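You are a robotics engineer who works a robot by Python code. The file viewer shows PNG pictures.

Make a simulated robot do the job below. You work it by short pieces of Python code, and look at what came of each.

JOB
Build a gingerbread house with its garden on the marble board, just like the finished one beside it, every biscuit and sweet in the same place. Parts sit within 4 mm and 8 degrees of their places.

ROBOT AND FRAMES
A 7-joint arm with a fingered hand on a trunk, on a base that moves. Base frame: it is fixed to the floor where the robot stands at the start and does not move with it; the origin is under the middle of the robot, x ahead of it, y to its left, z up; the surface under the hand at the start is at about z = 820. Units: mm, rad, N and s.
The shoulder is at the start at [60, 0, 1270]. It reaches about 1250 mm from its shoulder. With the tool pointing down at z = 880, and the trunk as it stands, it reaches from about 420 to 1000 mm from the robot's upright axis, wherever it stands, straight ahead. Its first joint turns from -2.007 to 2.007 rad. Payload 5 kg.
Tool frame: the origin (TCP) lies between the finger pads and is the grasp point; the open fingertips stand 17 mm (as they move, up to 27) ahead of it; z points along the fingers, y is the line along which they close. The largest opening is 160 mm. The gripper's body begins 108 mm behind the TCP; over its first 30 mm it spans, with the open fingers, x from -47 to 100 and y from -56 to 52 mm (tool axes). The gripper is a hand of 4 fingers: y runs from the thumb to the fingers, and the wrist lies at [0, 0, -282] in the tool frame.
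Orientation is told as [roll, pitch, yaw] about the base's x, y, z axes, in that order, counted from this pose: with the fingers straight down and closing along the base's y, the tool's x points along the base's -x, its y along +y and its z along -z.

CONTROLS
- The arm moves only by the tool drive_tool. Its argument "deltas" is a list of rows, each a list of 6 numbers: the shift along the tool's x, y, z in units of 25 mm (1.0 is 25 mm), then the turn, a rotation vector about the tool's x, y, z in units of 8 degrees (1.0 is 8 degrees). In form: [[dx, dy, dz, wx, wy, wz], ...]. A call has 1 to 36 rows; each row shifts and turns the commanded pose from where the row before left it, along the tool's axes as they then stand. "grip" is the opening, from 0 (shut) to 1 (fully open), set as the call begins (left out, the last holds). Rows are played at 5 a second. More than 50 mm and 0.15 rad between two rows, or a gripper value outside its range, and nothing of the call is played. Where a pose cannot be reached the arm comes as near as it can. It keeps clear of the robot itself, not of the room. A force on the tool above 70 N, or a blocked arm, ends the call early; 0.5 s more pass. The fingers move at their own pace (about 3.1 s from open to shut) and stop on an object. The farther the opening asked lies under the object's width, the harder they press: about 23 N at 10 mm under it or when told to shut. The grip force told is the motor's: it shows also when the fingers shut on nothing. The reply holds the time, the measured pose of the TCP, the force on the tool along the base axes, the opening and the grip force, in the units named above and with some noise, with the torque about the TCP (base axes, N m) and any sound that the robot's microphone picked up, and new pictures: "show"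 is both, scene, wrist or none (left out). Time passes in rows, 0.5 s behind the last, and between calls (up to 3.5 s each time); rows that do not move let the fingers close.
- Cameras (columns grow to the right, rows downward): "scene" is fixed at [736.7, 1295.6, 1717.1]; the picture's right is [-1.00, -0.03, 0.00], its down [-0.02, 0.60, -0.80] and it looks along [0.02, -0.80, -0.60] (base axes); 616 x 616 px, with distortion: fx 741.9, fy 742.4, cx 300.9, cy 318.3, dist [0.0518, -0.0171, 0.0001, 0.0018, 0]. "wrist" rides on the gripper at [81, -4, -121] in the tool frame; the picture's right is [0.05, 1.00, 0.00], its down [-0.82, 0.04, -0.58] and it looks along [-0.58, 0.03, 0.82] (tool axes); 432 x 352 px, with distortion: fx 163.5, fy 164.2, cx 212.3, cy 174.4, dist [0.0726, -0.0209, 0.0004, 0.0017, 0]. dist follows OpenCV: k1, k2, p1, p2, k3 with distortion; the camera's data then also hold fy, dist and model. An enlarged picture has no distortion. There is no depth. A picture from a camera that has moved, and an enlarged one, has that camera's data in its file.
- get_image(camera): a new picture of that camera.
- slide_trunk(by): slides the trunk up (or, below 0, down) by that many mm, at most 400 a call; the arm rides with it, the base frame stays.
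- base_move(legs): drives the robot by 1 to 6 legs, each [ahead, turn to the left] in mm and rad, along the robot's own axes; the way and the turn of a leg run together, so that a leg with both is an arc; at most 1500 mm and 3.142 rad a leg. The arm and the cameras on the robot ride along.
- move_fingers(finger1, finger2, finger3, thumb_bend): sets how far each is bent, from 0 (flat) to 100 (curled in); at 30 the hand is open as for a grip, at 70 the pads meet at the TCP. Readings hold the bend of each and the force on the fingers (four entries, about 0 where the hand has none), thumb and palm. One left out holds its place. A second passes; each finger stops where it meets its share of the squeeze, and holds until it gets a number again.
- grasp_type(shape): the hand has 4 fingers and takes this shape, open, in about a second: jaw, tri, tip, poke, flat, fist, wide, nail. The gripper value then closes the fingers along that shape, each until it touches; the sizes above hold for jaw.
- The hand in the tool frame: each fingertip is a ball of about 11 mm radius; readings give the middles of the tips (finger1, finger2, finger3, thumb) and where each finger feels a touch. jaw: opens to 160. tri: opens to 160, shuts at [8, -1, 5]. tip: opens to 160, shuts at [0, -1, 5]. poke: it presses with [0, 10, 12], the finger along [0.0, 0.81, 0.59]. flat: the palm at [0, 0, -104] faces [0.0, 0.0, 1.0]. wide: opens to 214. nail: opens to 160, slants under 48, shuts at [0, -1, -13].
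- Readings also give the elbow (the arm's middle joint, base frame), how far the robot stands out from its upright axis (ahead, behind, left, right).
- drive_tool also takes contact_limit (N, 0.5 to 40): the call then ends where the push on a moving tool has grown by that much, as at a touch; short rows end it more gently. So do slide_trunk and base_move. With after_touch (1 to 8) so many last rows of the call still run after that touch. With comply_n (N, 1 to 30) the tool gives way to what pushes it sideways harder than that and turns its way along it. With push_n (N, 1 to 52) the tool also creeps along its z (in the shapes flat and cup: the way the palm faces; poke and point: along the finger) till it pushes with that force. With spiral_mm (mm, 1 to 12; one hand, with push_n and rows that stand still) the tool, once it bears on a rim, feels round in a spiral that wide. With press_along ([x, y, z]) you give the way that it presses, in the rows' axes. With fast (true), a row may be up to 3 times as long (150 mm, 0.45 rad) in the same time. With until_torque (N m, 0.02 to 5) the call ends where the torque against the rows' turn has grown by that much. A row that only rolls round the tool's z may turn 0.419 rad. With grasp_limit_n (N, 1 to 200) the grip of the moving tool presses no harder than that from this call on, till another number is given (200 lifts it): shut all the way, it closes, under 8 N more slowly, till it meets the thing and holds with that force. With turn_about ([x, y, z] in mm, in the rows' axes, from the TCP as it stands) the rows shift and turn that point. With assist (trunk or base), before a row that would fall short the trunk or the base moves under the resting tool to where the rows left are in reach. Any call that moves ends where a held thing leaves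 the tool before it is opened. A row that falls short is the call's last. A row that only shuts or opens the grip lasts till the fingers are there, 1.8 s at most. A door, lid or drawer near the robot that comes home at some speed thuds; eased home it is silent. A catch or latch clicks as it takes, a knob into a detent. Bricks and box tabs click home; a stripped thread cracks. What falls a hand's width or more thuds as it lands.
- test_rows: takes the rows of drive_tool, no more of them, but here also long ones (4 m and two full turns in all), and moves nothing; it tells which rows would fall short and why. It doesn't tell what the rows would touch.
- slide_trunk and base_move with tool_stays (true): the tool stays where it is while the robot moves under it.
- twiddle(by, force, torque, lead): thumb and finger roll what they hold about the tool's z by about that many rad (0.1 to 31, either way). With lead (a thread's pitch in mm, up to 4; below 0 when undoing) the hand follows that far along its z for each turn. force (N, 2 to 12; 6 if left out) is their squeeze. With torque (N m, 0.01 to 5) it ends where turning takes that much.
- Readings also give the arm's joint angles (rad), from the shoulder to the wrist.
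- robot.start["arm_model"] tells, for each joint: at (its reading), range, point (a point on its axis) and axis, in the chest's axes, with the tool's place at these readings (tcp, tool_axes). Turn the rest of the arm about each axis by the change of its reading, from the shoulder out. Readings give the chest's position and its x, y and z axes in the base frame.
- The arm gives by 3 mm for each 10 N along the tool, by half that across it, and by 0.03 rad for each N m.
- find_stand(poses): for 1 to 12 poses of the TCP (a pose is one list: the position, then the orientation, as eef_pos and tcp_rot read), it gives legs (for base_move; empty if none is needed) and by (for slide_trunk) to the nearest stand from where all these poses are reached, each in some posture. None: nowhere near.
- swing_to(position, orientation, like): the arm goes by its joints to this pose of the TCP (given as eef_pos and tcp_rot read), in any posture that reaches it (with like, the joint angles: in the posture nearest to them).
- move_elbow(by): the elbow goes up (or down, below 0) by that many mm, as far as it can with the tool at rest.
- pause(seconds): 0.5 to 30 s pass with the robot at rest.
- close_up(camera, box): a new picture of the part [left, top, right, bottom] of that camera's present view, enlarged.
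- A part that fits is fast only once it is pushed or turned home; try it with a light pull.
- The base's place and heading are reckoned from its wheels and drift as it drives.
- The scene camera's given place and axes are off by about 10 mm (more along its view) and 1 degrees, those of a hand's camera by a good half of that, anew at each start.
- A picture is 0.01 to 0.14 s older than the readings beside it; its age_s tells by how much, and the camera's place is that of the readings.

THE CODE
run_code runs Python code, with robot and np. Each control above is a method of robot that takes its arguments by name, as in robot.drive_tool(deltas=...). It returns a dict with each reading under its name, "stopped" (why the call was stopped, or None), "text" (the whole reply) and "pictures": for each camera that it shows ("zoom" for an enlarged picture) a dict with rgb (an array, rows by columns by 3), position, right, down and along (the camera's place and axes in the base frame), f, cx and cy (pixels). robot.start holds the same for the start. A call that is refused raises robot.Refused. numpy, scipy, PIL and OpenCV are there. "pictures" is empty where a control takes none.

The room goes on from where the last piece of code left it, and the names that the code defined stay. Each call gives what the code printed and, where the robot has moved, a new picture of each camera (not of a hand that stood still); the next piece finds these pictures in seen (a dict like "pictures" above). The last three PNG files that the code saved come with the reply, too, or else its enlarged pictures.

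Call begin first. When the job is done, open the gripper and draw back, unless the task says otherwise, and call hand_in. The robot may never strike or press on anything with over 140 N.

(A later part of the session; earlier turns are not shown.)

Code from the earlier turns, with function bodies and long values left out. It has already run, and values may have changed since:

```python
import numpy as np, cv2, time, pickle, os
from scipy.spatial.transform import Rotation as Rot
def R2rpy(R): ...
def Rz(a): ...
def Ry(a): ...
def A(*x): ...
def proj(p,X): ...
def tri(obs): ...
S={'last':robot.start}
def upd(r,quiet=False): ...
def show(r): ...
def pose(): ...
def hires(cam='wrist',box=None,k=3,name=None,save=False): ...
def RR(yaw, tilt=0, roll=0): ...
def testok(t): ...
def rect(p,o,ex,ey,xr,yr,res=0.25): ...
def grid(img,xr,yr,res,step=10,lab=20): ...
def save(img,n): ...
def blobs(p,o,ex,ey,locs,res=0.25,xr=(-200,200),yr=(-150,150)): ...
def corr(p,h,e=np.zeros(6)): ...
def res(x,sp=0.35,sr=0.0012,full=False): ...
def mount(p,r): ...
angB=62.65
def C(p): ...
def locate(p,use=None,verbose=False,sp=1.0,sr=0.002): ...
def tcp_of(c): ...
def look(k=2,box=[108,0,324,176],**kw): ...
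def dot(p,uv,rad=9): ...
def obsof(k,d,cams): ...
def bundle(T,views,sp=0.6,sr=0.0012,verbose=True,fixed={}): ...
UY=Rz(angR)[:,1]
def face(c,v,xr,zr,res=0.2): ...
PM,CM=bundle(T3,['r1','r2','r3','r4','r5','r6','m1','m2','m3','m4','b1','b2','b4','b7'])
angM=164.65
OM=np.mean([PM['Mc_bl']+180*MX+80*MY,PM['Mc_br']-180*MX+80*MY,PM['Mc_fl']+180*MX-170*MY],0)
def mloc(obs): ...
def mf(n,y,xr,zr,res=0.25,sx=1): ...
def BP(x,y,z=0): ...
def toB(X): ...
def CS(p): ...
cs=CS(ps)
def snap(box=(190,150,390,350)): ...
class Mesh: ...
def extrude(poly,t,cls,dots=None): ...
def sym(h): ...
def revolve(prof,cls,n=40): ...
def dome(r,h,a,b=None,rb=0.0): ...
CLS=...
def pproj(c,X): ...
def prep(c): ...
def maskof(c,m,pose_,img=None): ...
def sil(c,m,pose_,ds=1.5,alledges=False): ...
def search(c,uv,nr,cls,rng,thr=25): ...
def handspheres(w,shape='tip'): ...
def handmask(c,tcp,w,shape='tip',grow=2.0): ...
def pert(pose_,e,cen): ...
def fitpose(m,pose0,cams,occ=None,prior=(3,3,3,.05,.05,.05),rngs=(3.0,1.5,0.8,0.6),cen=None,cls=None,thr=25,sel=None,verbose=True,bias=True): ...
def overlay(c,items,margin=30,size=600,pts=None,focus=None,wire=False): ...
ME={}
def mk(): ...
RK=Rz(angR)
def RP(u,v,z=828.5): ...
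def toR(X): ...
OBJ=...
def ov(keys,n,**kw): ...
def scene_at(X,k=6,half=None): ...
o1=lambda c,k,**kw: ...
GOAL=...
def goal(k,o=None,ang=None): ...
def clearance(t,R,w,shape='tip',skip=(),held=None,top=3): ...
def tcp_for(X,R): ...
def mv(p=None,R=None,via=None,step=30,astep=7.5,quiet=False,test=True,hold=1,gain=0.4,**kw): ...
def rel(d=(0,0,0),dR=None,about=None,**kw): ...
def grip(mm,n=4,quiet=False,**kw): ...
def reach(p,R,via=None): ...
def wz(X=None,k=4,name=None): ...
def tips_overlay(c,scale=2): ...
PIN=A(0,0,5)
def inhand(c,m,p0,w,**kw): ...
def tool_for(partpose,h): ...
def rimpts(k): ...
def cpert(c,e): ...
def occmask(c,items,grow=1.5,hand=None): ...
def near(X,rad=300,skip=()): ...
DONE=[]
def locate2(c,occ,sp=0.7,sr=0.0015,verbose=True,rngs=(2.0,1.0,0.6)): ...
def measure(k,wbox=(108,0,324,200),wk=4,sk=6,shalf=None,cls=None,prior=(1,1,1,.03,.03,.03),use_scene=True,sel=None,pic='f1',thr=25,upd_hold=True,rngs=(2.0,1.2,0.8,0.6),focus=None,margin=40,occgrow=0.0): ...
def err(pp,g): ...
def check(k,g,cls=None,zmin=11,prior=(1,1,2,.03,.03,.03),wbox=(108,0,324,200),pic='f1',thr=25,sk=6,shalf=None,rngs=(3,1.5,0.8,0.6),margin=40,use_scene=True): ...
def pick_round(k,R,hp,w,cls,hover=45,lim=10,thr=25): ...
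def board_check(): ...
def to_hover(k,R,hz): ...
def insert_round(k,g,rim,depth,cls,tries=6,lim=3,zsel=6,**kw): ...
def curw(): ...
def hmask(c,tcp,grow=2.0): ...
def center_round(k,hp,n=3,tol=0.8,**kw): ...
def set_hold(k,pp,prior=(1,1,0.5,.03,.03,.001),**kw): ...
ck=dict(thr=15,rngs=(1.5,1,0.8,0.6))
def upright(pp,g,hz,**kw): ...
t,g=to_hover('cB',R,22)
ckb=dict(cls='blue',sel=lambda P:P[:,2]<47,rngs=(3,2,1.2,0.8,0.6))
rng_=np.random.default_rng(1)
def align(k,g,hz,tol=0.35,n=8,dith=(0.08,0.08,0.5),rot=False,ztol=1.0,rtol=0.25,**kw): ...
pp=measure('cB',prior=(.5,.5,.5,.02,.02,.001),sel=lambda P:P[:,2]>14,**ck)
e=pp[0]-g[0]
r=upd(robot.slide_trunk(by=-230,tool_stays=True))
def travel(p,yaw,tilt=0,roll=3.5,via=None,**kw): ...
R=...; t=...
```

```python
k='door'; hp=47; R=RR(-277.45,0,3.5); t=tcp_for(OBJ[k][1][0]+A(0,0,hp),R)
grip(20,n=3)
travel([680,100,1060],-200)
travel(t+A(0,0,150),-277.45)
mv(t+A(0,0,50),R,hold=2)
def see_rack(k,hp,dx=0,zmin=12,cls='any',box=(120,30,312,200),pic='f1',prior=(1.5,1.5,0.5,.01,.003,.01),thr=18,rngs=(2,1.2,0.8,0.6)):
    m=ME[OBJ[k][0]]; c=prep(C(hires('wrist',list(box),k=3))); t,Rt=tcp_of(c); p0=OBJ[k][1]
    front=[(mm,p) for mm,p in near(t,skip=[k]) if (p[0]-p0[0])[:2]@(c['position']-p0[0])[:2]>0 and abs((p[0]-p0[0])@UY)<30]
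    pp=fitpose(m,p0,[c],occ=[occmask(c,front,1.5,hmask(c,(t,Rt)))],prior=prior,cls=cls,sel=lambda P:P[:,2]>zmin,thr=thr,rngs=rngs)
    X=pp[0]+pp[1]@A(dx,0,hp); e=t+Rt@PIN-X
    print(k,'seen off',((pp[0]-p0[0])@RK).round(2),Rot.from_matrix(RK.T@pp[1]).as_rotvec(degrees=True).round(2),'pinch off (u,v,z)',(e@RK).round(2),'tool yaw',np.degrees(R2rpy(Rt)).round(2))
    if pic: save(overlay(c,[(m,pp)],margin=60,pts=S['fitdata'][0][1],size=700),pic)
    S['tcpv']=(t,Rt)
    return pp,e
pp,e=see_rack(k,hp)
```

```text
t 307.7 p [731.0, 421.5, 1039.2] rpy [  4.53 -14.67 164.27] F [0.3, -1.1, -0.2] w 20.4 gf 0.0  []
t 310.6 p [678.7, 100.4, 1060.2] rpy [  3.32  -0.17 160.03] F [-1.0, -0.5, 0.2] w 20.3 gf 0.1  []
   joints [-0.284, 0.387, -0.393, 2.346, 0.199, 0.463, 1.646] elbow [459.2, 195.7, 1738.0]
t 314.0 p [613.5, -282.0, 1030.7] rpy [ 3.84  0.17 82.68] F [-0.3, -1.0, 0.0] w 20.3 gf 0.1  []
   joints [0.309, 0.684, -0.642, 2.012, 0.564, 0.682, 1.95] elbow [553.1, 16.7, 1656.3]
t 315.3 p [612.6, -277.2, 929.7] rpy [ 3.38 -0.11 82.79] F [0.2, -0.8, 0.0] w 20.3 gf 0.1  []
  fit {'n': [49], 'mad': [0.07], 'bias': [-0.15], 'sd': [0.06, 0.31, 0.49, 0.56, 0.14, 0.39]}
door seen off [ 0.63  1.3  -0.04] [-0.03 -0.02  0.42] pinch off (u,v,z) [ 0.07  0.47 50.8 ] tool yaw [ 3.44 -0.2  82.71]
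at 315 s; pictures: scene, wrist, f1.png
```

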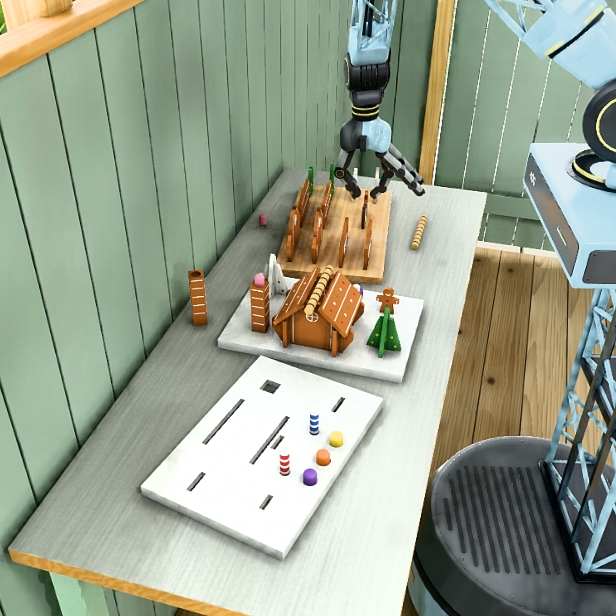

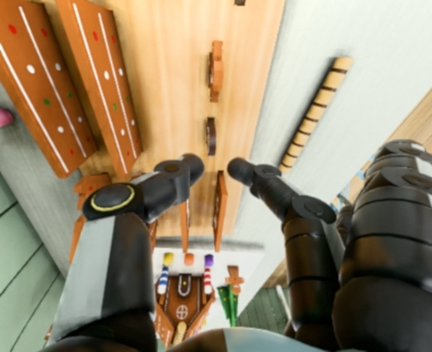

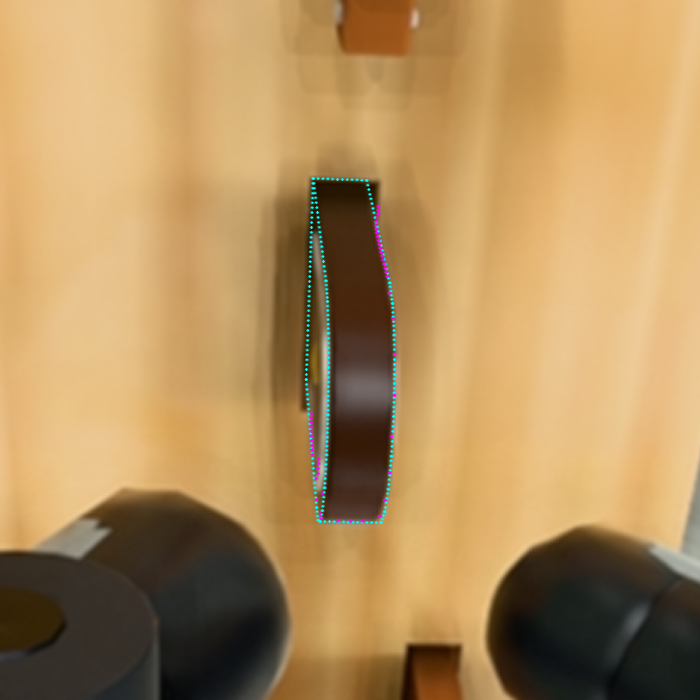

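```python
def down_and_grab(k,hp,e,dx=0,ask=2,lift=16,tolv=0.6,**kw):
    rel([-e[0],-e[1],-(e[2]-28)],quiet=True); r=rel([0,0,-28],step=4,contact_limit=3); assert not r['stopped']
    for i in range(4):
        pp,e=see_rack(k,hp,dx,pic=None,**kw); eu=e@RK
        if (abs(eu[0])<1.3 and abs(eu[1])<tolv and abs(eu[2])<2) or i==3: break
        rel(-e*0.8,quiet=True)
    t,Rt=S['tcpv']
    r=grip(ask,n=8); print(r['finger forces'],r.get('touch'),r['bend'],r.get('mean force'))
    S['hold']=(k,(Rt.T@(pp[0]-t),Rt.T@pp[1]))
    pp,e=see_rack(k,hp,dx,prior=(.5,.7,.5,.015,.003,.015),**{a:b for a,b in kw.items() if a!='prior'}); t,Rt=S['tcpv']; S['hold']=(k,(Rt.T@(pp[0]-t),Rt.T@pp[1])); print('hold',S['hold'][1][0].round(2))
    r=rel([0,0,lift],step=2,contact_limit=6); print(r['finger forces'],r.get('touch'))
    return r
r=down_and_grab('door',hp,e)
```

```text
t 317.8 p [616.1, -278.5, 879.6] rpy [ 3.55 -0.23 82.68] F [-0.4, 0.1, 0.3] w 20.3 gf 0.1  []
  fit {'n': [49], 'mad': [0.07], 'bias': [-0.22], 'sd': [0.07, 0.4, 0.48, 0.56, 0.14, 0.42]}
door seen off [-0.59  0.93 -0.2 ] [-0.04 -0.13  0.52] pinch off (u,v,z) [ 2.02 -1.59 -1.7 ] tool yaw [ 3.48 -0.16 82.79]
  fit {'n': [44], 'mad': [0.08], 'bias': [-0.11], 'sd': [0.06, 0.41, 0.48, 0.56, 0.14, 0.41]}
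door seen off [-0.04 -1.19 -0.13] [-0.11 -0.11  0.27] pinch off (u,v,z) [-0.65  0.25  0.78] tool yaw [ 3.33 -0.22 82.64]
t 321.1 p [614.7, -278.3, 880.0] rpy [ 3.5  -0.23 82.51] F [0.2, -0.5, 0.9] w 4.6 gf 23.3  []
[0.0, 21.1, 0.1, 0.0, 20.7, 0.0] [None, [-0.4, 4.1, 4.3], None, [-0.1, -4.4, 3.9]] [27.0, 70.0, 26.0, 69.0] [-0.15, 0.1, 0.27]
  fit {'n': [27], 'mad': [0.17], 'bias': [-0.11], 'sd': [0.11, 0.38, 0.44, 0.84, 0.16, 0.49]}
door seen off [ 0.91 -0.67  0.13] [-0.02 -0.24  0.71] pinch off (u,v,z) [-1.36 -0.4   0.52] tool yaw [ 3.36 -0.21 82.65]
hold [-1.39 -2.4  52.47]
t 323.1 p [614.4, -279.2, 895.6] rpy [ 3.5  -0.23 82.51] F [-0.5, -0.4, 0.4] w 4.6 gf 22.7  []
[0.1, 21.0, 0.1, 0.1, 20.9, 0.0] [None, [0.3, 3.9, 5.2], None, [-0.4, -4.5, 4.6]]
at 323 s; pictures: scene, wrist, f1.png
```

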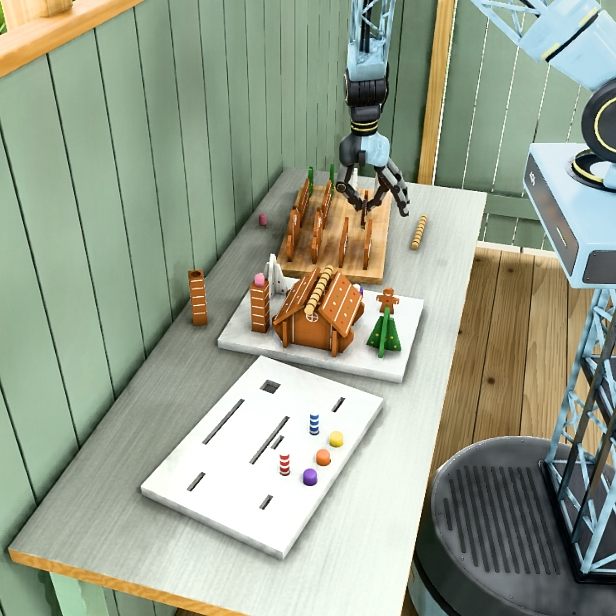

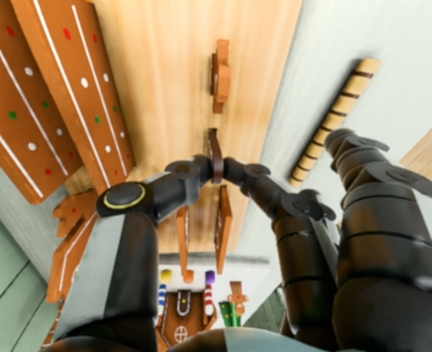

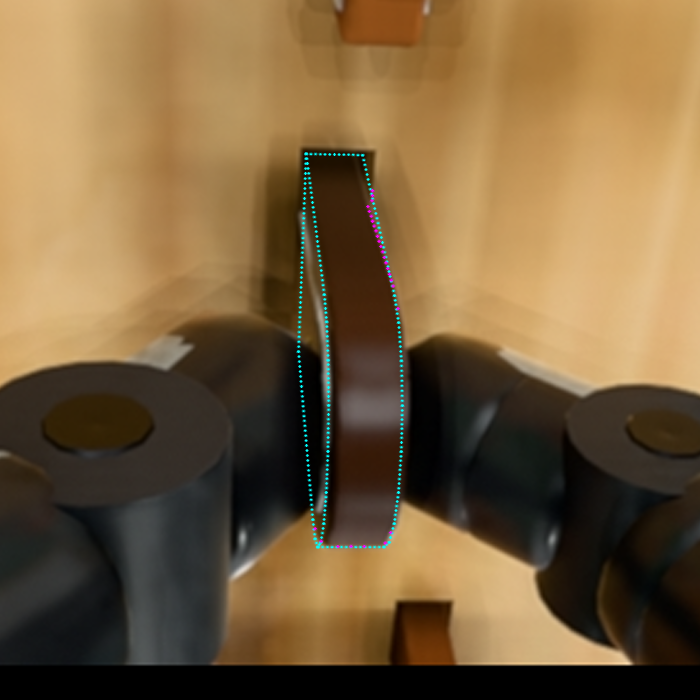

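```python
rel([0,0,150])
travel([700,100,1050],-150); travel([790,450,1050],0); mv([790,450,960],hold=2)
pp=measure('door',cls='dark',prior=(2,2,2,.04,.04,.04),rngs=(4,2.5,1.5,0.8,0.6)); print(Rot.from_matrix(pp[1]).as_euler('xyz',degrees=True))
```

```text
t 324.8 p [612.3, -281.2, 1046.8] rpy [ 3.38 -0.17 82.68] F [-0.9, 0.1, 0.6] w 4.6 gf 23.3  []
t 328.8 p [700.6, 99.8, 1049.9] rpy [   3.32    0.17 -150.17] F [0.1, 0.0, 0.1] w 4.5 gf 23.2  []
   joints [-0.058, 0.394, -0.141, 2.33, 0.023, 0.386, 0.944] elbow [468.3, 154.1, 1731.8]
t 334.4 p [792.3, 451.2, 1047.6] rpy [ 3.27  0.06 -0.29] F [0.4, -0.2, -0.3] w 4.5 gf 22.6  []
   joints [0.0, 0.698, 0.632, 1.911, -0.552, 0.684, -0.634] elbow [582.0, 173.2, 1649.1]
t 335.6 p [791.5, 449.4, 957.2] rpy [ 3.27  0.06 -0.29] F [0.3, 0.4, -0.2] w 4.5 gf 23.1  []
  loc wrist n 313 mad 0.05 e [ 0.   -0.17  0.03] [ 0.6  0.4 -0.3] b -0.39
  fit {'n': [51, 34], 'mad': [0.07, 0.04], 'bias': [-0.21, -0.1], 'sd': [0.22, 0.09, 0.22, 0.18, 0.33, 0.4]}
  in hand [ 1.36 -4.66 49.61] change [ 2.74 -2.25 -2.86] [ 2.57  0.06 -0.02]
[-2.59416005  0.18192209  0.39734782]
at 336 s; pictures: scene, wrist, f1.png
```

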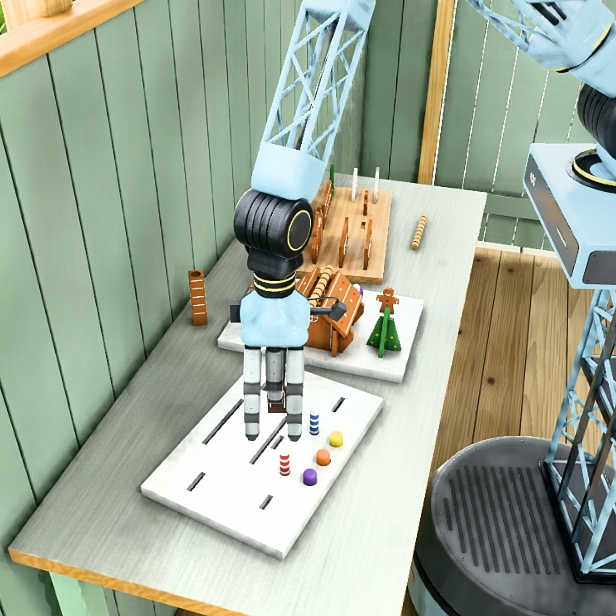

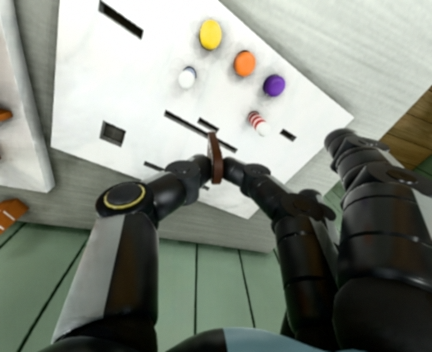

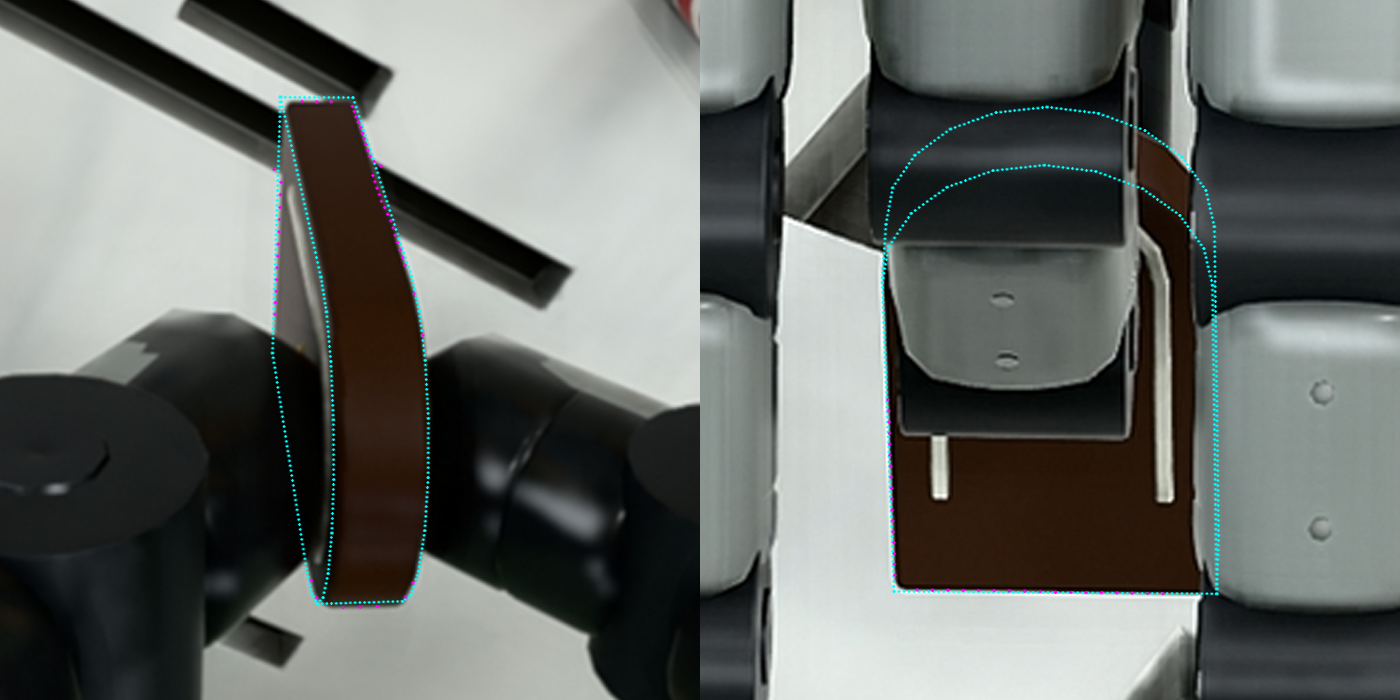

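```python
ME['gable']=extrude([(x,z+8) for x,z in sym([(60,-8),(60,0),(79,32),(79,50),(71.5,57),(65.6,51.2),(52.6,64.2),(52.6,32),(43.4,32),(43.4,73.4),(14.5,102.3),(8.5,102.3),(8.5,94.5)])],8,'brown')
ME['wall']=extrude(sym([(40.4,0),(40.4,32),(49.6,32),(49.6,0),(67,0),(67,62)]),8,'brown')
ME['roof']=extrude(sym([(67,0),(67,70)]),8,'brown')
ME['door']=extrude(sym([(16,0)]+[(16*np.cos(a),42+16*np.sin(a)) for a in np.linspace(0,np.pi/2,6)]),8,'dark')
ME['man']=extrude(sym([(14,0),(14,8),(10.5,32),(22.5,32),(22.5,41),(6,45),(10,51),(10,59),(4.5,65)]),8,'brown')
ME['tlo']=extrude(sym([(20,0),(20,9),(34,9),(13,78),(4.6,78),(4.6,43)]),8,'green')
ME['tup']=extrude(sym([(4.6,34.5),(4.6,0),(34,0),(8.5,81),(0,90)]),8,'green')
for kk in('g3','g4','w1','w2','r3','r4','man','Wup','Wlo','Gup','Glo'): OBJ[kk][1]=(OBJ[kk][1][0]*[1,1,0]+A(0,0,830.5),OBJ[kk][1][1])
for kk in('door','gF','gB','man','Wlo','Glo'): GOAL[kk]=GOAL[kk][:3]+(-8,)+GOAL[kk][4:]
GOAL['rL']=('roof',-68.2,0,54.1,Ry(45)@Rz(90)); GOAL['rR']=('roof',68.2,0,54.1,Ry(-45)@Rz(90)); GOAL['pink']=('pink',-112,-20,99.6,Rz(0))
# check against the finished house
for kk,cl,vs in[('door','dark',['m2','r1','r4']),('man','brown',['m1','m2','m4','r1']),('gB','brown',['m4','b1','b7']),('wR','brown',['m4','b1','b7','b2']),('rL','brown',['m1','m2','m3','m4']),('rR','brown',['m1','m2','m3','m4']),('Glo','green',['m1','m2','m4','b4']),('Gup','green',['m1','m2','m4','b4'])]:
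    gm=goal(kk,OM,angM); q=fitpose(ME[GOAL[kk][0]],gm,[CM[v] for v in vs]+[cs],prior=(1,1,2,.002,.002,.002),cls=cl,sel=lambda P:P[:,2]>10,rngs=(2,1.5,1,0.8),verbose=False); print(kk,((q[0]-gm[0])@Rz(angM)).round(2),S['fitinfo']['mad'],S['fitinfo']['n'])
travel([790,450,960],62.65,0,6,hold=2)
pp=measure('door',cls='dark',prior=(2,2,2,.04,.04,.04),rngs=(3,1.5,0.8,0.6)); g=goal('door'); print(err(pp,g))
```

```text
door [ 0.23 -1.07 -1.44] [0.33, 0.27, 0.1, 0.34] [4, 4, 8, 8]
man [ 0.12 -0.31  1.7 ] [0.34, 0.37, 0.37, 0.18, 0.16] [52, 65, 81, 32, 86]
gB [-0.52  1.26 -0.04] [0.42, 0.15, 0.19, 0.11] [86, 45, 61, 108]
wR [-0.37  1.11 -2.23] [0.02, 0.09, 0.11, 0.05, 0.03] [121, 24, 42, 35, 37]
rL [0.78 0.12 1.1 ] [0.12, 0.19, 0.08, 0.14, 0.05] [157, 142, 169, 141, 135]
rR [-1.39 -0.29  1.18] [0.11, 0.15, 0.07, 0.13, 0.06] [167, 148, 160, 141, 143]
Glo [-0.26 -0.69 -1.69] [0.04, 0.14, 0.14, 0.06, 0.09] [87, 95, 95, 47, 99]
Gup [-0.48 -0.67  0.27] [0.05, 0.62, 0.33, 0.07, 0.09] [107, 90, 87, 28, 73]
t 338.1 p [789.5, 449.3, 960.3] rpy [ 5.960e+00 -6.000e-02  6.257e+01] F [0.0, -0.4, -0.3] w 4.5 gf 23.2  []
   joints [0.126, 0.97, 0.819, 1.848, -0.853, 0.789, -1.536] elbow [667.0, 119.8, 1548.4]
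  loc wrist n 325 mad 0.06 e [ 1.04  0.37 -1.39] [ 1.9  2.8 -0.3] b -0.41
  fit {'n': [51, 62], 'mad': [0.04, 0.06], 'bias': [-0.12, -0.01], 'sd': [0.07, 0.17, 0.14, 0.35, 0.13, 0.22]}
  in hand [ 1.22 -4.25 49.13] change [-0.14  0.41 -0.48] [-0.31 -0.68 -1.43]
(array([ 1.56002775,  0.80867561, 79.3325271 ]), array([ 0.38795415, -0.82048066,  2.00751492]))
at 338 s; pictures: scene, wrist, f1.png
```

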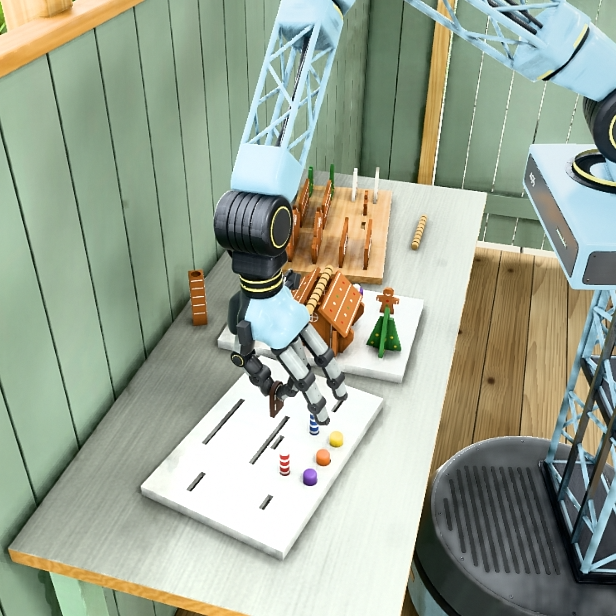

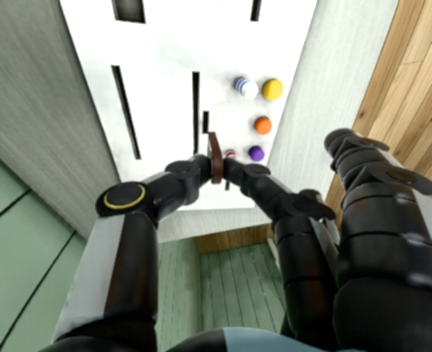

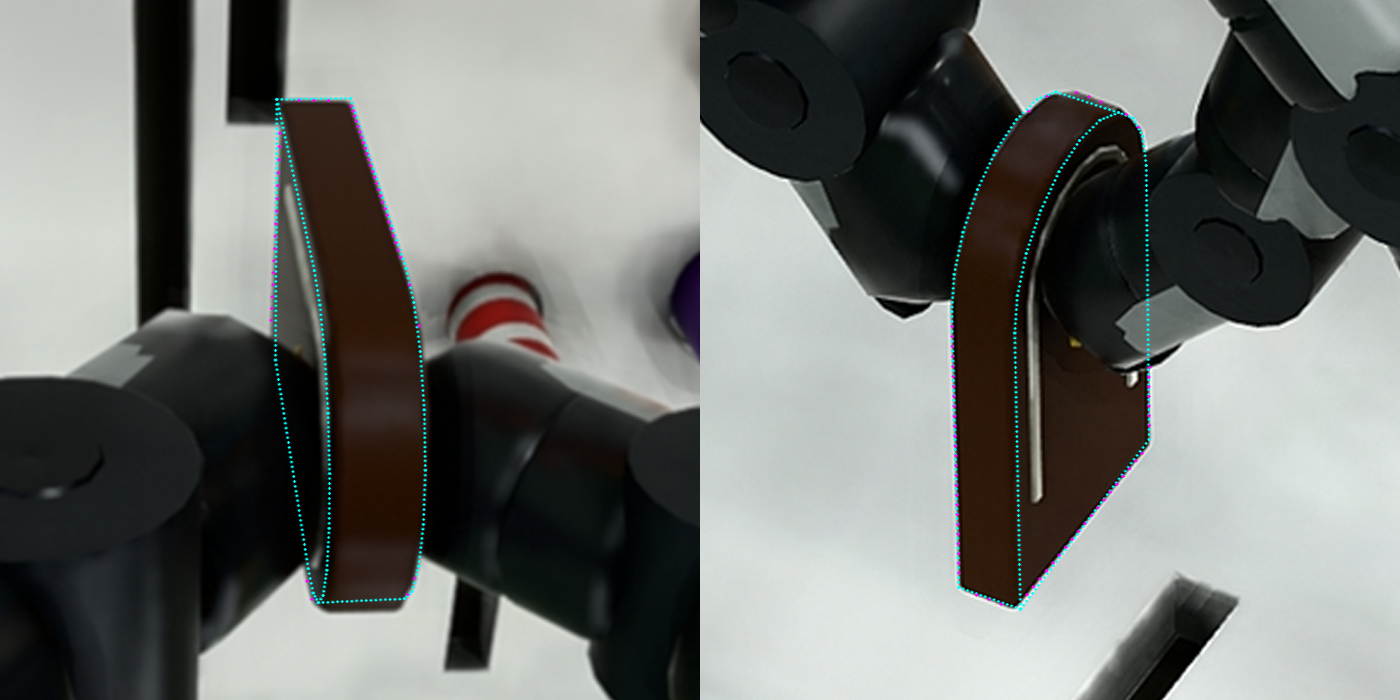

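```python
def doorm(hh,w=16,t=8,n=7): return extrude(sym([(w,0)]+[(w*np.cos(a),hh-w+w*np.sin(a)) for a in np.linspace(0,np.pi/2,n)]),t,'dark')
cams=S['cams']; occ=[hmask(c,S['tcpv'],1.0) for c in cams]
def score(m,p0,cams,occ,**kw):
    q=fitpose(m,p0,cams,occ=occ,verbose=False,**kw); r=[]
    for i,(c,(P,Q,nr,sc)) in enumerate(zip(cams,S['fitdata'])): r.append(((pproj(prep(c),P@q[1].T+q[0])-Q)*nr).sum(1)/sc+S['fitinfo']['bias'][i])
    r=np.concatenate(r); return q,round(float(np.mean(np.minimum(np.abs(r),0.5))),3),len(r)
for hh in(57,58,59,60,61):
    for w in(15.8,16,16.2):
        q,s_,n=score(doorm(hh,w),pp,cams,occ,prior=(2,2,2,.04,.04,.04),rngs=(2,1.2,0.8,0.6)); print(hh,w,s_,n,S['fitinfo']['bias'],[a.round(2) for a in err(q,g)])
```

```text
57 15.8 0.089 116 [-0.12, -0.03] [array([ 1.51,  0.75, 79.21]), array([ 1.04, -2.14,  1.34])]
57 16 0.13 118 [-0.04, 0.08] [array([ 1.52,  0.81, 79.82]), array([ 0.38, -0.83,  2.38])]
57 16.2 0.135 120 [-0.05, 0.04] [array([ 1.71,  0.91, 79.88]), array([ 0.52, -1.08,  2.67])]
58 15.8 0.108 124 [-0.13, -0.01] [array([ 1.38,  0.71, 79.25]), array([ 0.25, -0.47,  1.57])]
58 16 0.117 124 [-0.13, -0.04] [array([ 1.57,  0.8 , 79.22]), array([ 0.36, -0.76,  1.91])]
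58 16.2 0.132 123 [-0.15, -0.1] [array([ 1.66,  0.85, 79.27]), array([ 0.43, -0.88,  2.11])]
59 15.8 0.095 126 [-0.21, -0.17] [array([ 1.29,  0.62, 78.63]), array([ 0.14, -0.23,  1.  ])]
59 16 0.105 126 [-0.24, -0.18] [array([ 1.11,  0.57, 78.55]), array([ 0.07, -0.03,  1.25])]
59 16.2 0.112 122 [-0.12, -0.18] [array([ 1.55,  0.8 , 79.02]), array([ 0.63, -0.97,  1.92])]
60 15.8 0.079 127 [-0.2, -0.27] [array([ 1.44,  0.63, 78.46]), array([ 0.37, -0.62,  0.78])]
60 16 0.083 123 [-0.23, -0.26] [array([ 1.04,  0.54, 78.34]), array([ 0.27, -0.14,  1.01])]
60 16.2 0.094 122 [-0.24, -0.29] [array([ 0.93,  0.51, 78.31]), array([ 0.25, -0.04,  1.28])]
61 15.8 0.074 121 [-0.27, -0.19] [array([ 1.  ,  0.49, 78.37]), array([ 0.41, -0.75,  0.62])]
61 16 0.089 121 [-0.24, -0.22] [array([ 1.14,  0.57, 78.45]), array([ 0.51, -0.89,  1.04])]
61 16.2 0.099 119 [-0.22, -0.21] [array([ 1.24,  0.63, 78.56]), array([ 0.67, -1.28,  1.44])]
at 338 s; pictures: none, as the robot has not moved
```

```python
ME['door']=doorm(60,15.9)
dk=dict(cls='dark',prior=(.7,.7,.7,.02,.02,.02),rngs=(2,1.2,0.8,0.6))
pp=measure('door',**dk); e,rv=err(pp,g); print(e,rv)
def steer(pp,g,hz,**kw):
    e,rv=err(pp,g); Q=Rz(angB)
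    return rel(Q@A(-e[0],-e[1],hz-e[2]),dR=Rot.from_rotvec(-Q@rv,degrees=True).as_matrix(),about=pp[0]+(S['cmd'][0]-S['tcpv'][0]),**kw)
steer(pp,g,16,step=10)
pp=align('door',g,12,tol=0.6,n=3,rot=True,rtol=0.6,dith=(0.05,0.05,0.1),**dk)
```

```text
loc wrist n 325 mad 0.06 e [ 1.03  0.38 -1.4 ] [ 1.8  2.8 -0.3] b -0.41
  fit {'n': [63, 63], 'mad': [0.04, 0.03], 'bias': [-0.21, -0.27], 'sd': [0.05, 0.13, 0.11, 0.34, 0.1, 0.18]}
  in hand [ 1.44 -4.54 50.01] change [ 0.23 -0.28  0.88] [0.03 0.22 1.12]
[ 1.33505922  0.62464093 78.42423682] [ 0.35242008 -0.48132099  0.91405528]
t 339.9 p [790.6, 448.8, 897.1] rpy [ 5.67  0.4  62.17] F [0.9, 0.5, -0.7] w 4.5 gf 23.2  []
door err [-1.53 -0.81 15.  ] rot [-1.2   2.53  0.62] [0.03, 0.04] [58, 61]
door err [-1.66 -0.47 11.84] rot [-0.83  2.08  0.28] [0.02, 0.04] [59, 43]
door err [-0.08 -0.62 11.7 ] rot [-0.12 -0.09  0.35] [0.03, 0.04] [57, 49]
  loc wrist n 109 mad 0.04 e [0.63 0.59 0.16] [0.5 0.9 0.2] b -0.54
  fit {'n': [57, 49], 'mad': [0.03, 0.04], 'bias': [0.07, -0.07], 'sd': [0.05, 0.12, 0.13, 0.3, 0.12, 0.23]}
  in hand [ 4.   -6.06 51.37] change [-0.93  0.64  0.03] [-0.67 -1.02 -0.18]
at 341 s; pictures: scene, wrist, f1.png
```

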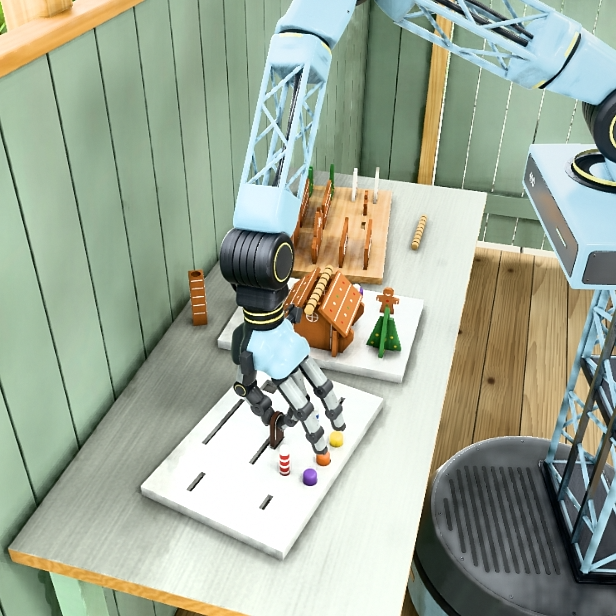

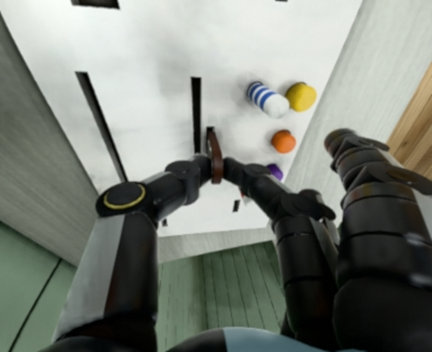

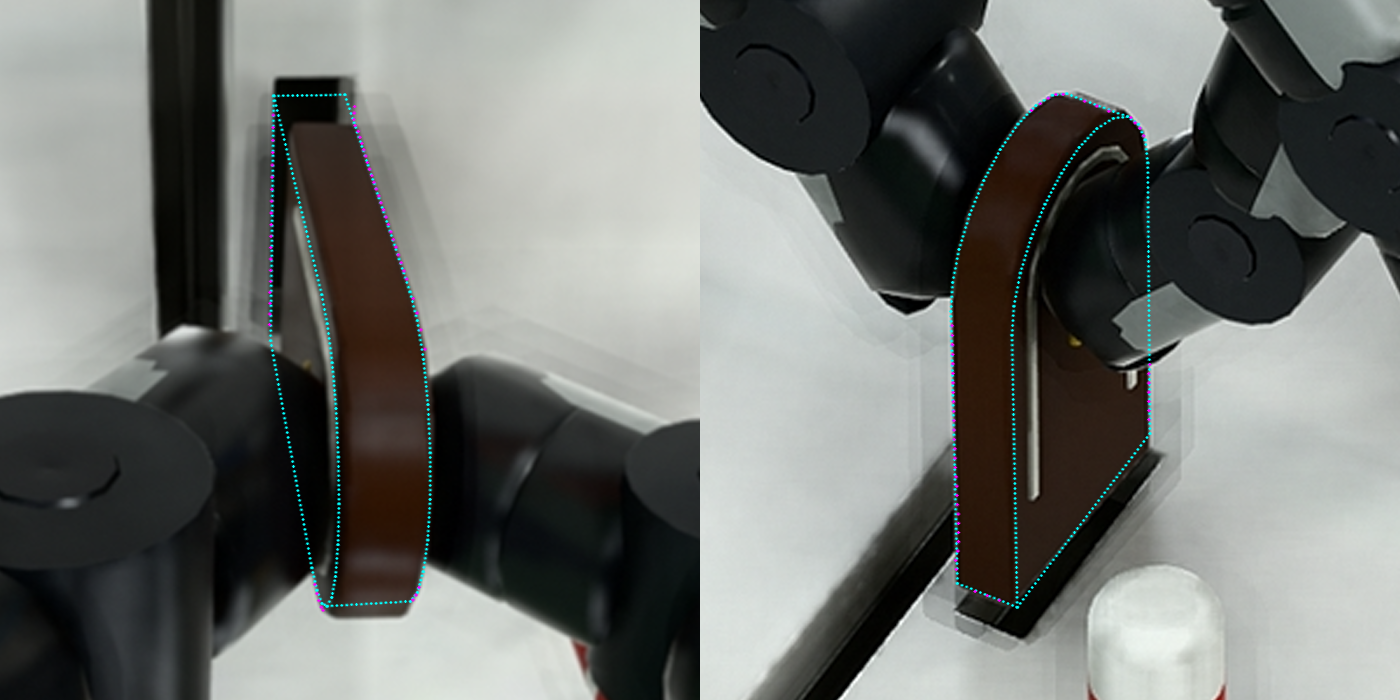

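```python
CLS['choc']=lambda c:4*(c[...,0]-c[...,1])
R_=RR(62.57,0.06,5.96); Rp=Rot.from_rotvec(Rz(angB)@A(0.35,-0.48,0.91),degrees=True).as_matrix()@g[1]
Rh=R_.T@Rp
if (Rh[:,0]@S['hold'][1][1][:,0])<0: Rh=Rh@Rz(180)
S['hold']=('door',(A(1.44,-4.54,50.01),Rh))
dk=dict(cls='choc',prior=(.5,.5,.5,.01,.01,.01),rngs=(1.2,0.8,0.6),thr=20)
pp=measure('door',**dk); print(err(pp,g))
```

```text
loc wrist n 118 mad 0.04 e [0.68 0.62 0.17] [0.4 1.1 0.1] b -0.53
  fit {'n': [47, 62], 'mad': [0.04, 0.08], 'bias': [-0.24, -0.28], 'sd': [0.07, 0.13, 0.12, 0.28, 0.12, 0.19]}
  in hand [ 1.48 -4.58 50.25] change [ 0.04 -0.04  0.24] [0.02 0.15 0.07]
(array([ 2.42282782,  0.63982123, 13.12041909]), array([ 1.50998063, -3.37981536, -0.34313009]))
at 341 s; pictures: f1.png
```

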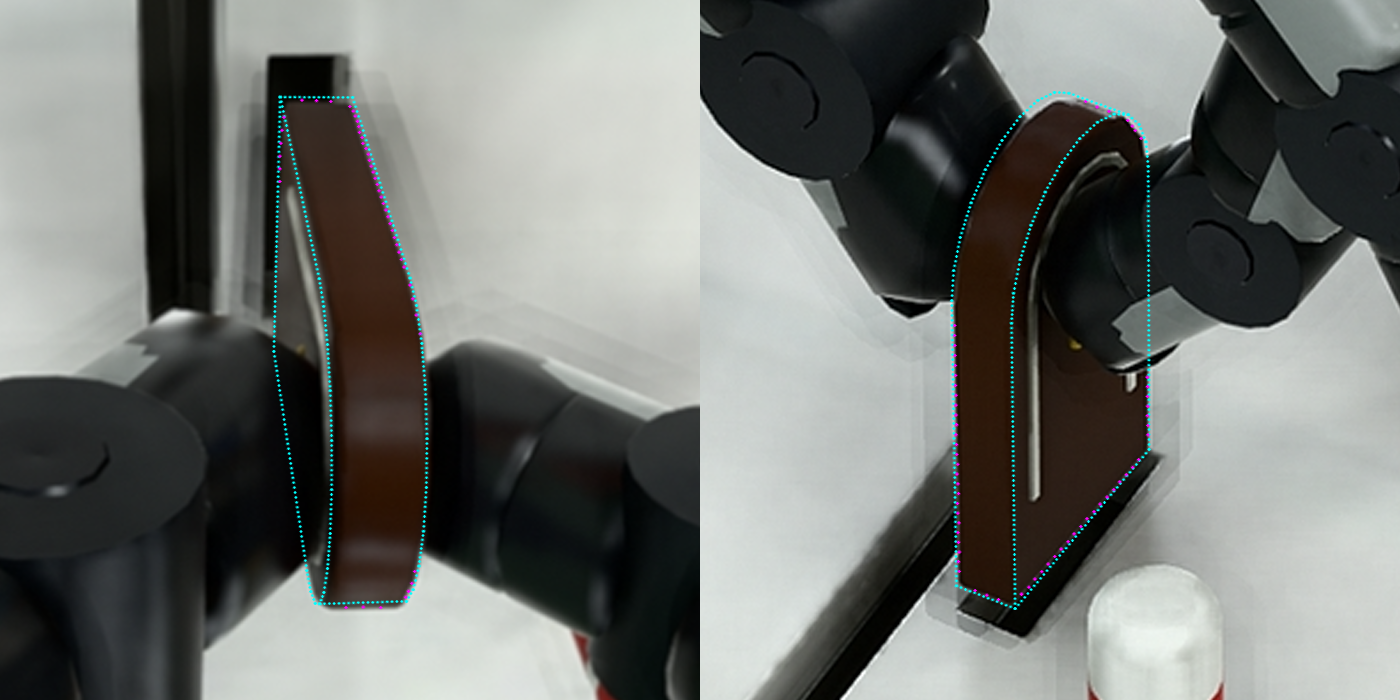

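```python
ME['door']=doorm(59.3,15.9)
dk=dict(cls='choc',prior=(.7,.7,.7,.02,.02,.02),rngs=(1.5,1.0,0.8,0.6),thr=20)
pp=measure('door',**dk); print(err(pp,g))
steer(pp,g,12,step=10)
pp=align('door',g,9.6,tol=0.35,n=8,rot=True,rtol=0.6,dith=(0.08,0.08,0.15),**dk)
```

```text
loc wrist n 118 mad 0.05 e [0.68 0.62 0.17] [0.4 1.1 0.1] b -0.52
  fit {'n': [44, 67], 'mad': [0.05, 0.04], 'bias': [-0.3, -0.24], 'sd': [0.06, 0.12, 0.11, 0.29, 0.11, 0.18]}
  in hand [ 1.63 -4.64 50.29] change [ 0.15 -0.06  0.04] [ 0.37  0.53 -0.01]
(array([ 2.27138799,  0.58890071, 13.06772595]), array([ 1.14760219, -2.8488788 , -0.28770273]))
t 341.8 p [789.9, 447.9, 893.6] rpy [ 6.36 -0.23 61.31] F [0.2, 0.7, 0.6] w 4.5 gf 22.9  []
door err [-0.61  0.49 11.72] rot [ 0.46 -0.11 -0.57] [0.03, 0.04] [48, 65]
door err [-0.13 -0.04  9.85] rot [-0.26  0.24  0.24] [0.04, 0.04] [47, 66]
  loc wrist n 111 mad 0.06 e [0.54 0.61 0.89] [ 0.6 -0.2  0.8] b -0.59
  fit {'n': [47, 66], 'mad': [0.04, 0.04], 'bias': [-0.27, -0.23], 'sd': [0.06, 0.12, 0.12, 0.28, 0.11, 0.18]}
  in hand [ 1.65 -4.68 50.35] change [ 0.39  0.04 -0.09] [ 0.03  0.11 -0.3 ]
at 342 s; pictures: scene, wrist, f1.png
```

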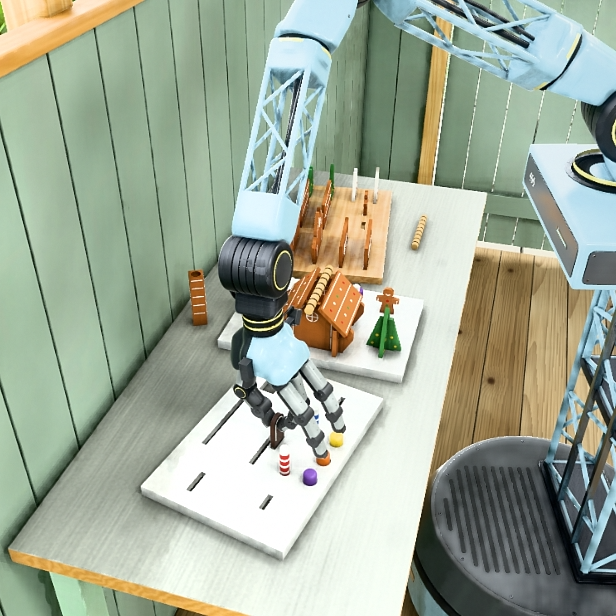

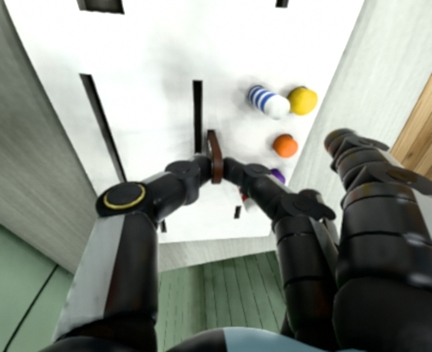

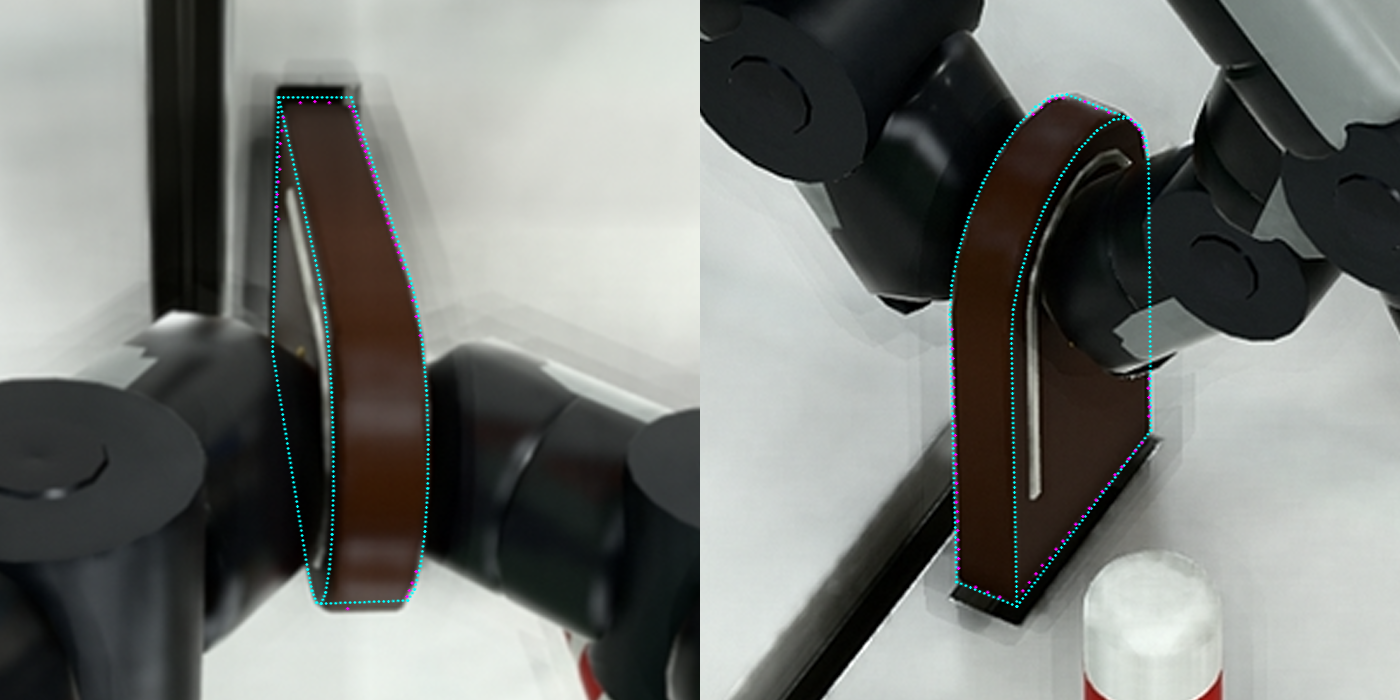

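```python
def sink(k,g,extra=1.0,lim=3,zsel=13,dist=None,**kw):
    e,_=err(OBJ[k][1],g)
    r=rel([0,0,-(e[2]+extra if dist is None else dist)],step=1.5,contact_limit=lim,hold=2)
    kw=dict(kw); kw['sel']=lambda P:P[:,2]>zsel; kw['prior']=(.4,.4,.4,.01,.01,.01)
    pp=measure(k,**kw); e,rv=err(pp,g); print('=> err',e.round(2),'rot',rv.round(2),'F',r.get('mean force',r['force']),'T',r['wrist_torque'],r['finger forces'])
    return pp,e
pp,e=sink('door',g,**dk)
```

```text
t 344.6 p [791.5, 449.4, 881.0] rpy [ 5.73  0.   61.82] F [-0.2, 0.1, -1.0] w 4.7 gf 23.1  []
  loc wrist n 91 mad 0.07 e [0.2  1.19 0.11] [0.5 0.5 1. ] b -0.75
  fit {'n': [27, 31], 'mad': [0.03, 0.03], 'bias': [-0.13, -0.19], 'sd': [0.08, 0.18, 0.22, 0.53, 0.19, 0.32]}
  in hand [ 1.7  -4.95 50.75] change [ 0.05 -0.26  0.39] [-0.13  0.25 -0.38]
=> err [ 0.33  0.25 -2.01] rot [-0.2   0.41  0.67] F [0.46, -0.11, -0.67] T [-0.02, -0.01, 0.02] [0.1, 20.8, 0.0, 0.1, 21.1, 0.0]
at 345 s; pictures: scene, wrist, f1.png
```

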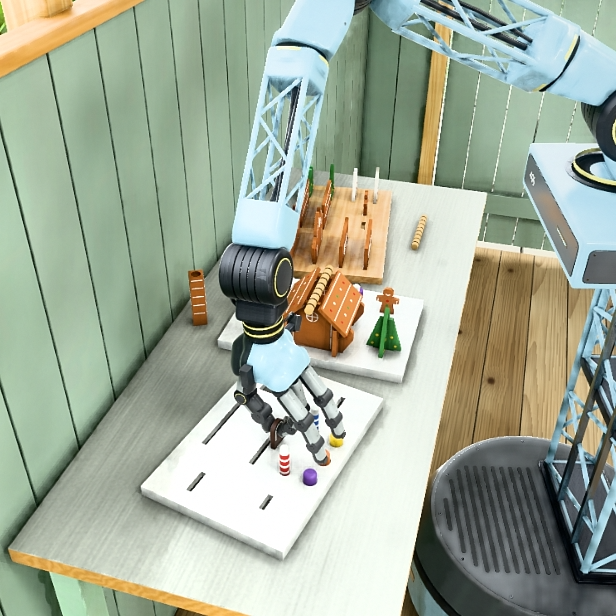

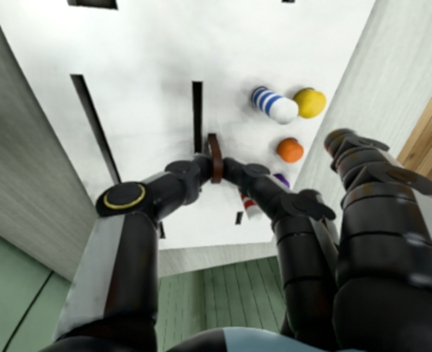

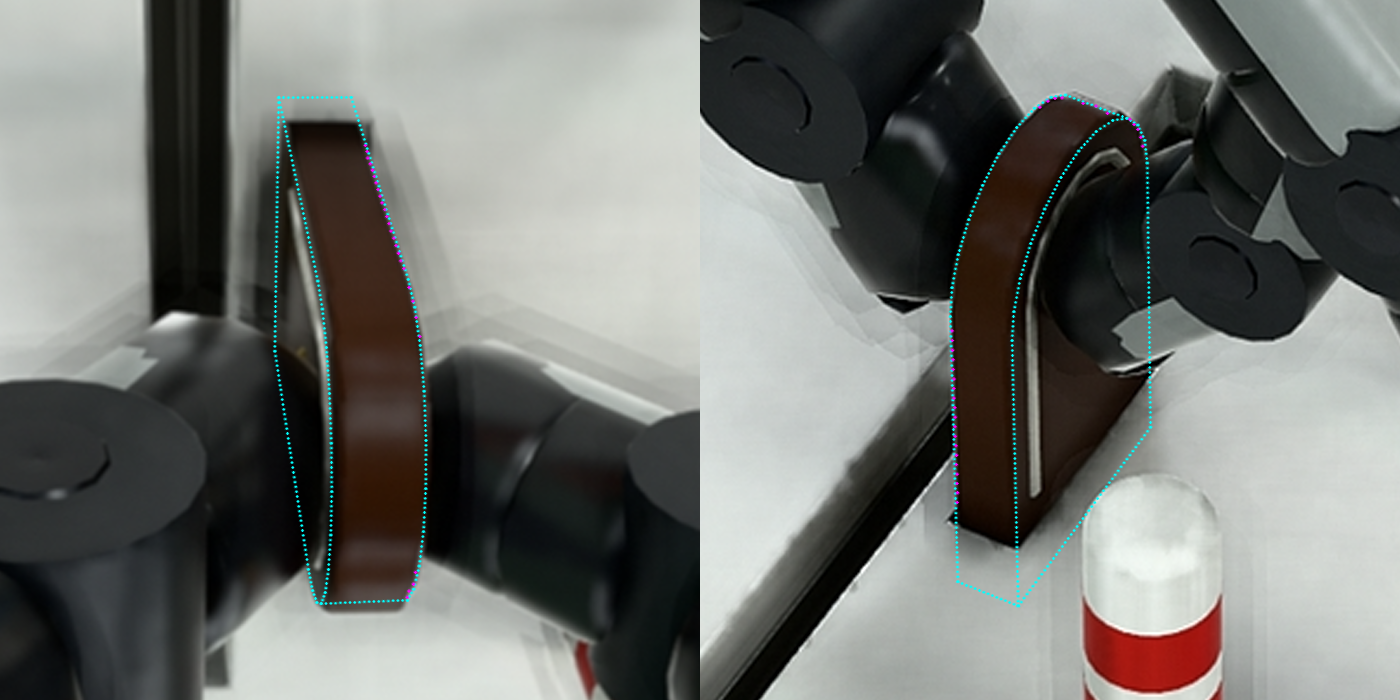

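```python
r=rel([0,0,-2.5],step=0.7,contact_limit=2.5,hold=2)
pp=measure('door',**dict(dk,sel=lambda P:P[:,2]>14,prior=(.4,.4,.4,.01,.01,.01)),pic=None); print(err(pp,g),r.get('mean force'))
grip(18,n=5); rel([0,0,45],step=6); DONE.append('door')
GOAL['door']=GOAL['door'][:3]+(-10,)+GOAL['door'][4:]; g=goal('door')
pp=check('door',g,cls='choc',zmin=14,thr=20,rngs=(1.5,1,0.8,0.6))
c=S['cams'][1]; print('knob height',[ (mloc_:=None)] if 0 else '')
u=proj(c,pp[0]+pp[1]@A(0,4.3,32.3)); u2=dot(c,u,10); print(u,u2)
```

```text
t 345.7 p [790.2, 448.5, 880.5] rpy [ 5.73  0.   61.82] F [-0.8, -0.8, 1.9] w 4.7 gf 23.2 STOP:stopped in row 3: the force on the tool changed by as much as was asked; the commanded pose now lies on the row's line, as far along as the tool got []
  loc wrist n 90 mad 0.07 e [-0.27  0.97  0.3 ] [ 0.  -0.2  1. ] b -0.90
  fit {'n': [26, 30], 'mad': [0.03, 0.02], 'bias': [-0.05, -0.09], 'sd': [0.07, 0.17, 0.21, 0.54, 0.2, 0.32]}
  in hand [ 1.96 -4.97 50.87] change [ 0.26 -0.03  0.12] [-0.04  0.15 -0.09]
(array([-0.37462419, -0.26694799, -2.28987329]), array([-0.16977782,  0.57736183,  0.75228221])) None
t 348.0 p [790.2, 448.6, 880.2] rpy [ 5.73  0.   61.82] F [0.3, 1.2, 0.4] w 20.0 gf 0.1  []
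t 349.9 p [788.6, 449.3, 924.5] rpy [ 5.73 -0.11 61.71] F [-0.8, 0.1, -0.1] w 20.0 gf 0.1  []
  loc wrist n 209 mad 0.05 e [-0.15  0.02  0.07] [0.4 1.7 0.7] b -0.49
  fit {'n': [44, 63], 'mad': [0.06, 0.03], 'bias': [-0.14, -0.13], 'sd': [0.05, 0.17, 0.25, 0.8, 0.15, 0.38]}
door off goal [-0.73 -0.39 -0.52] deg [-0.25  0.67  0.57]
knob height 
[319.73815807 348.99721316] [319.46215396 349.77082983]
at 350 s; pictures: scene, wrist, f1.png
```

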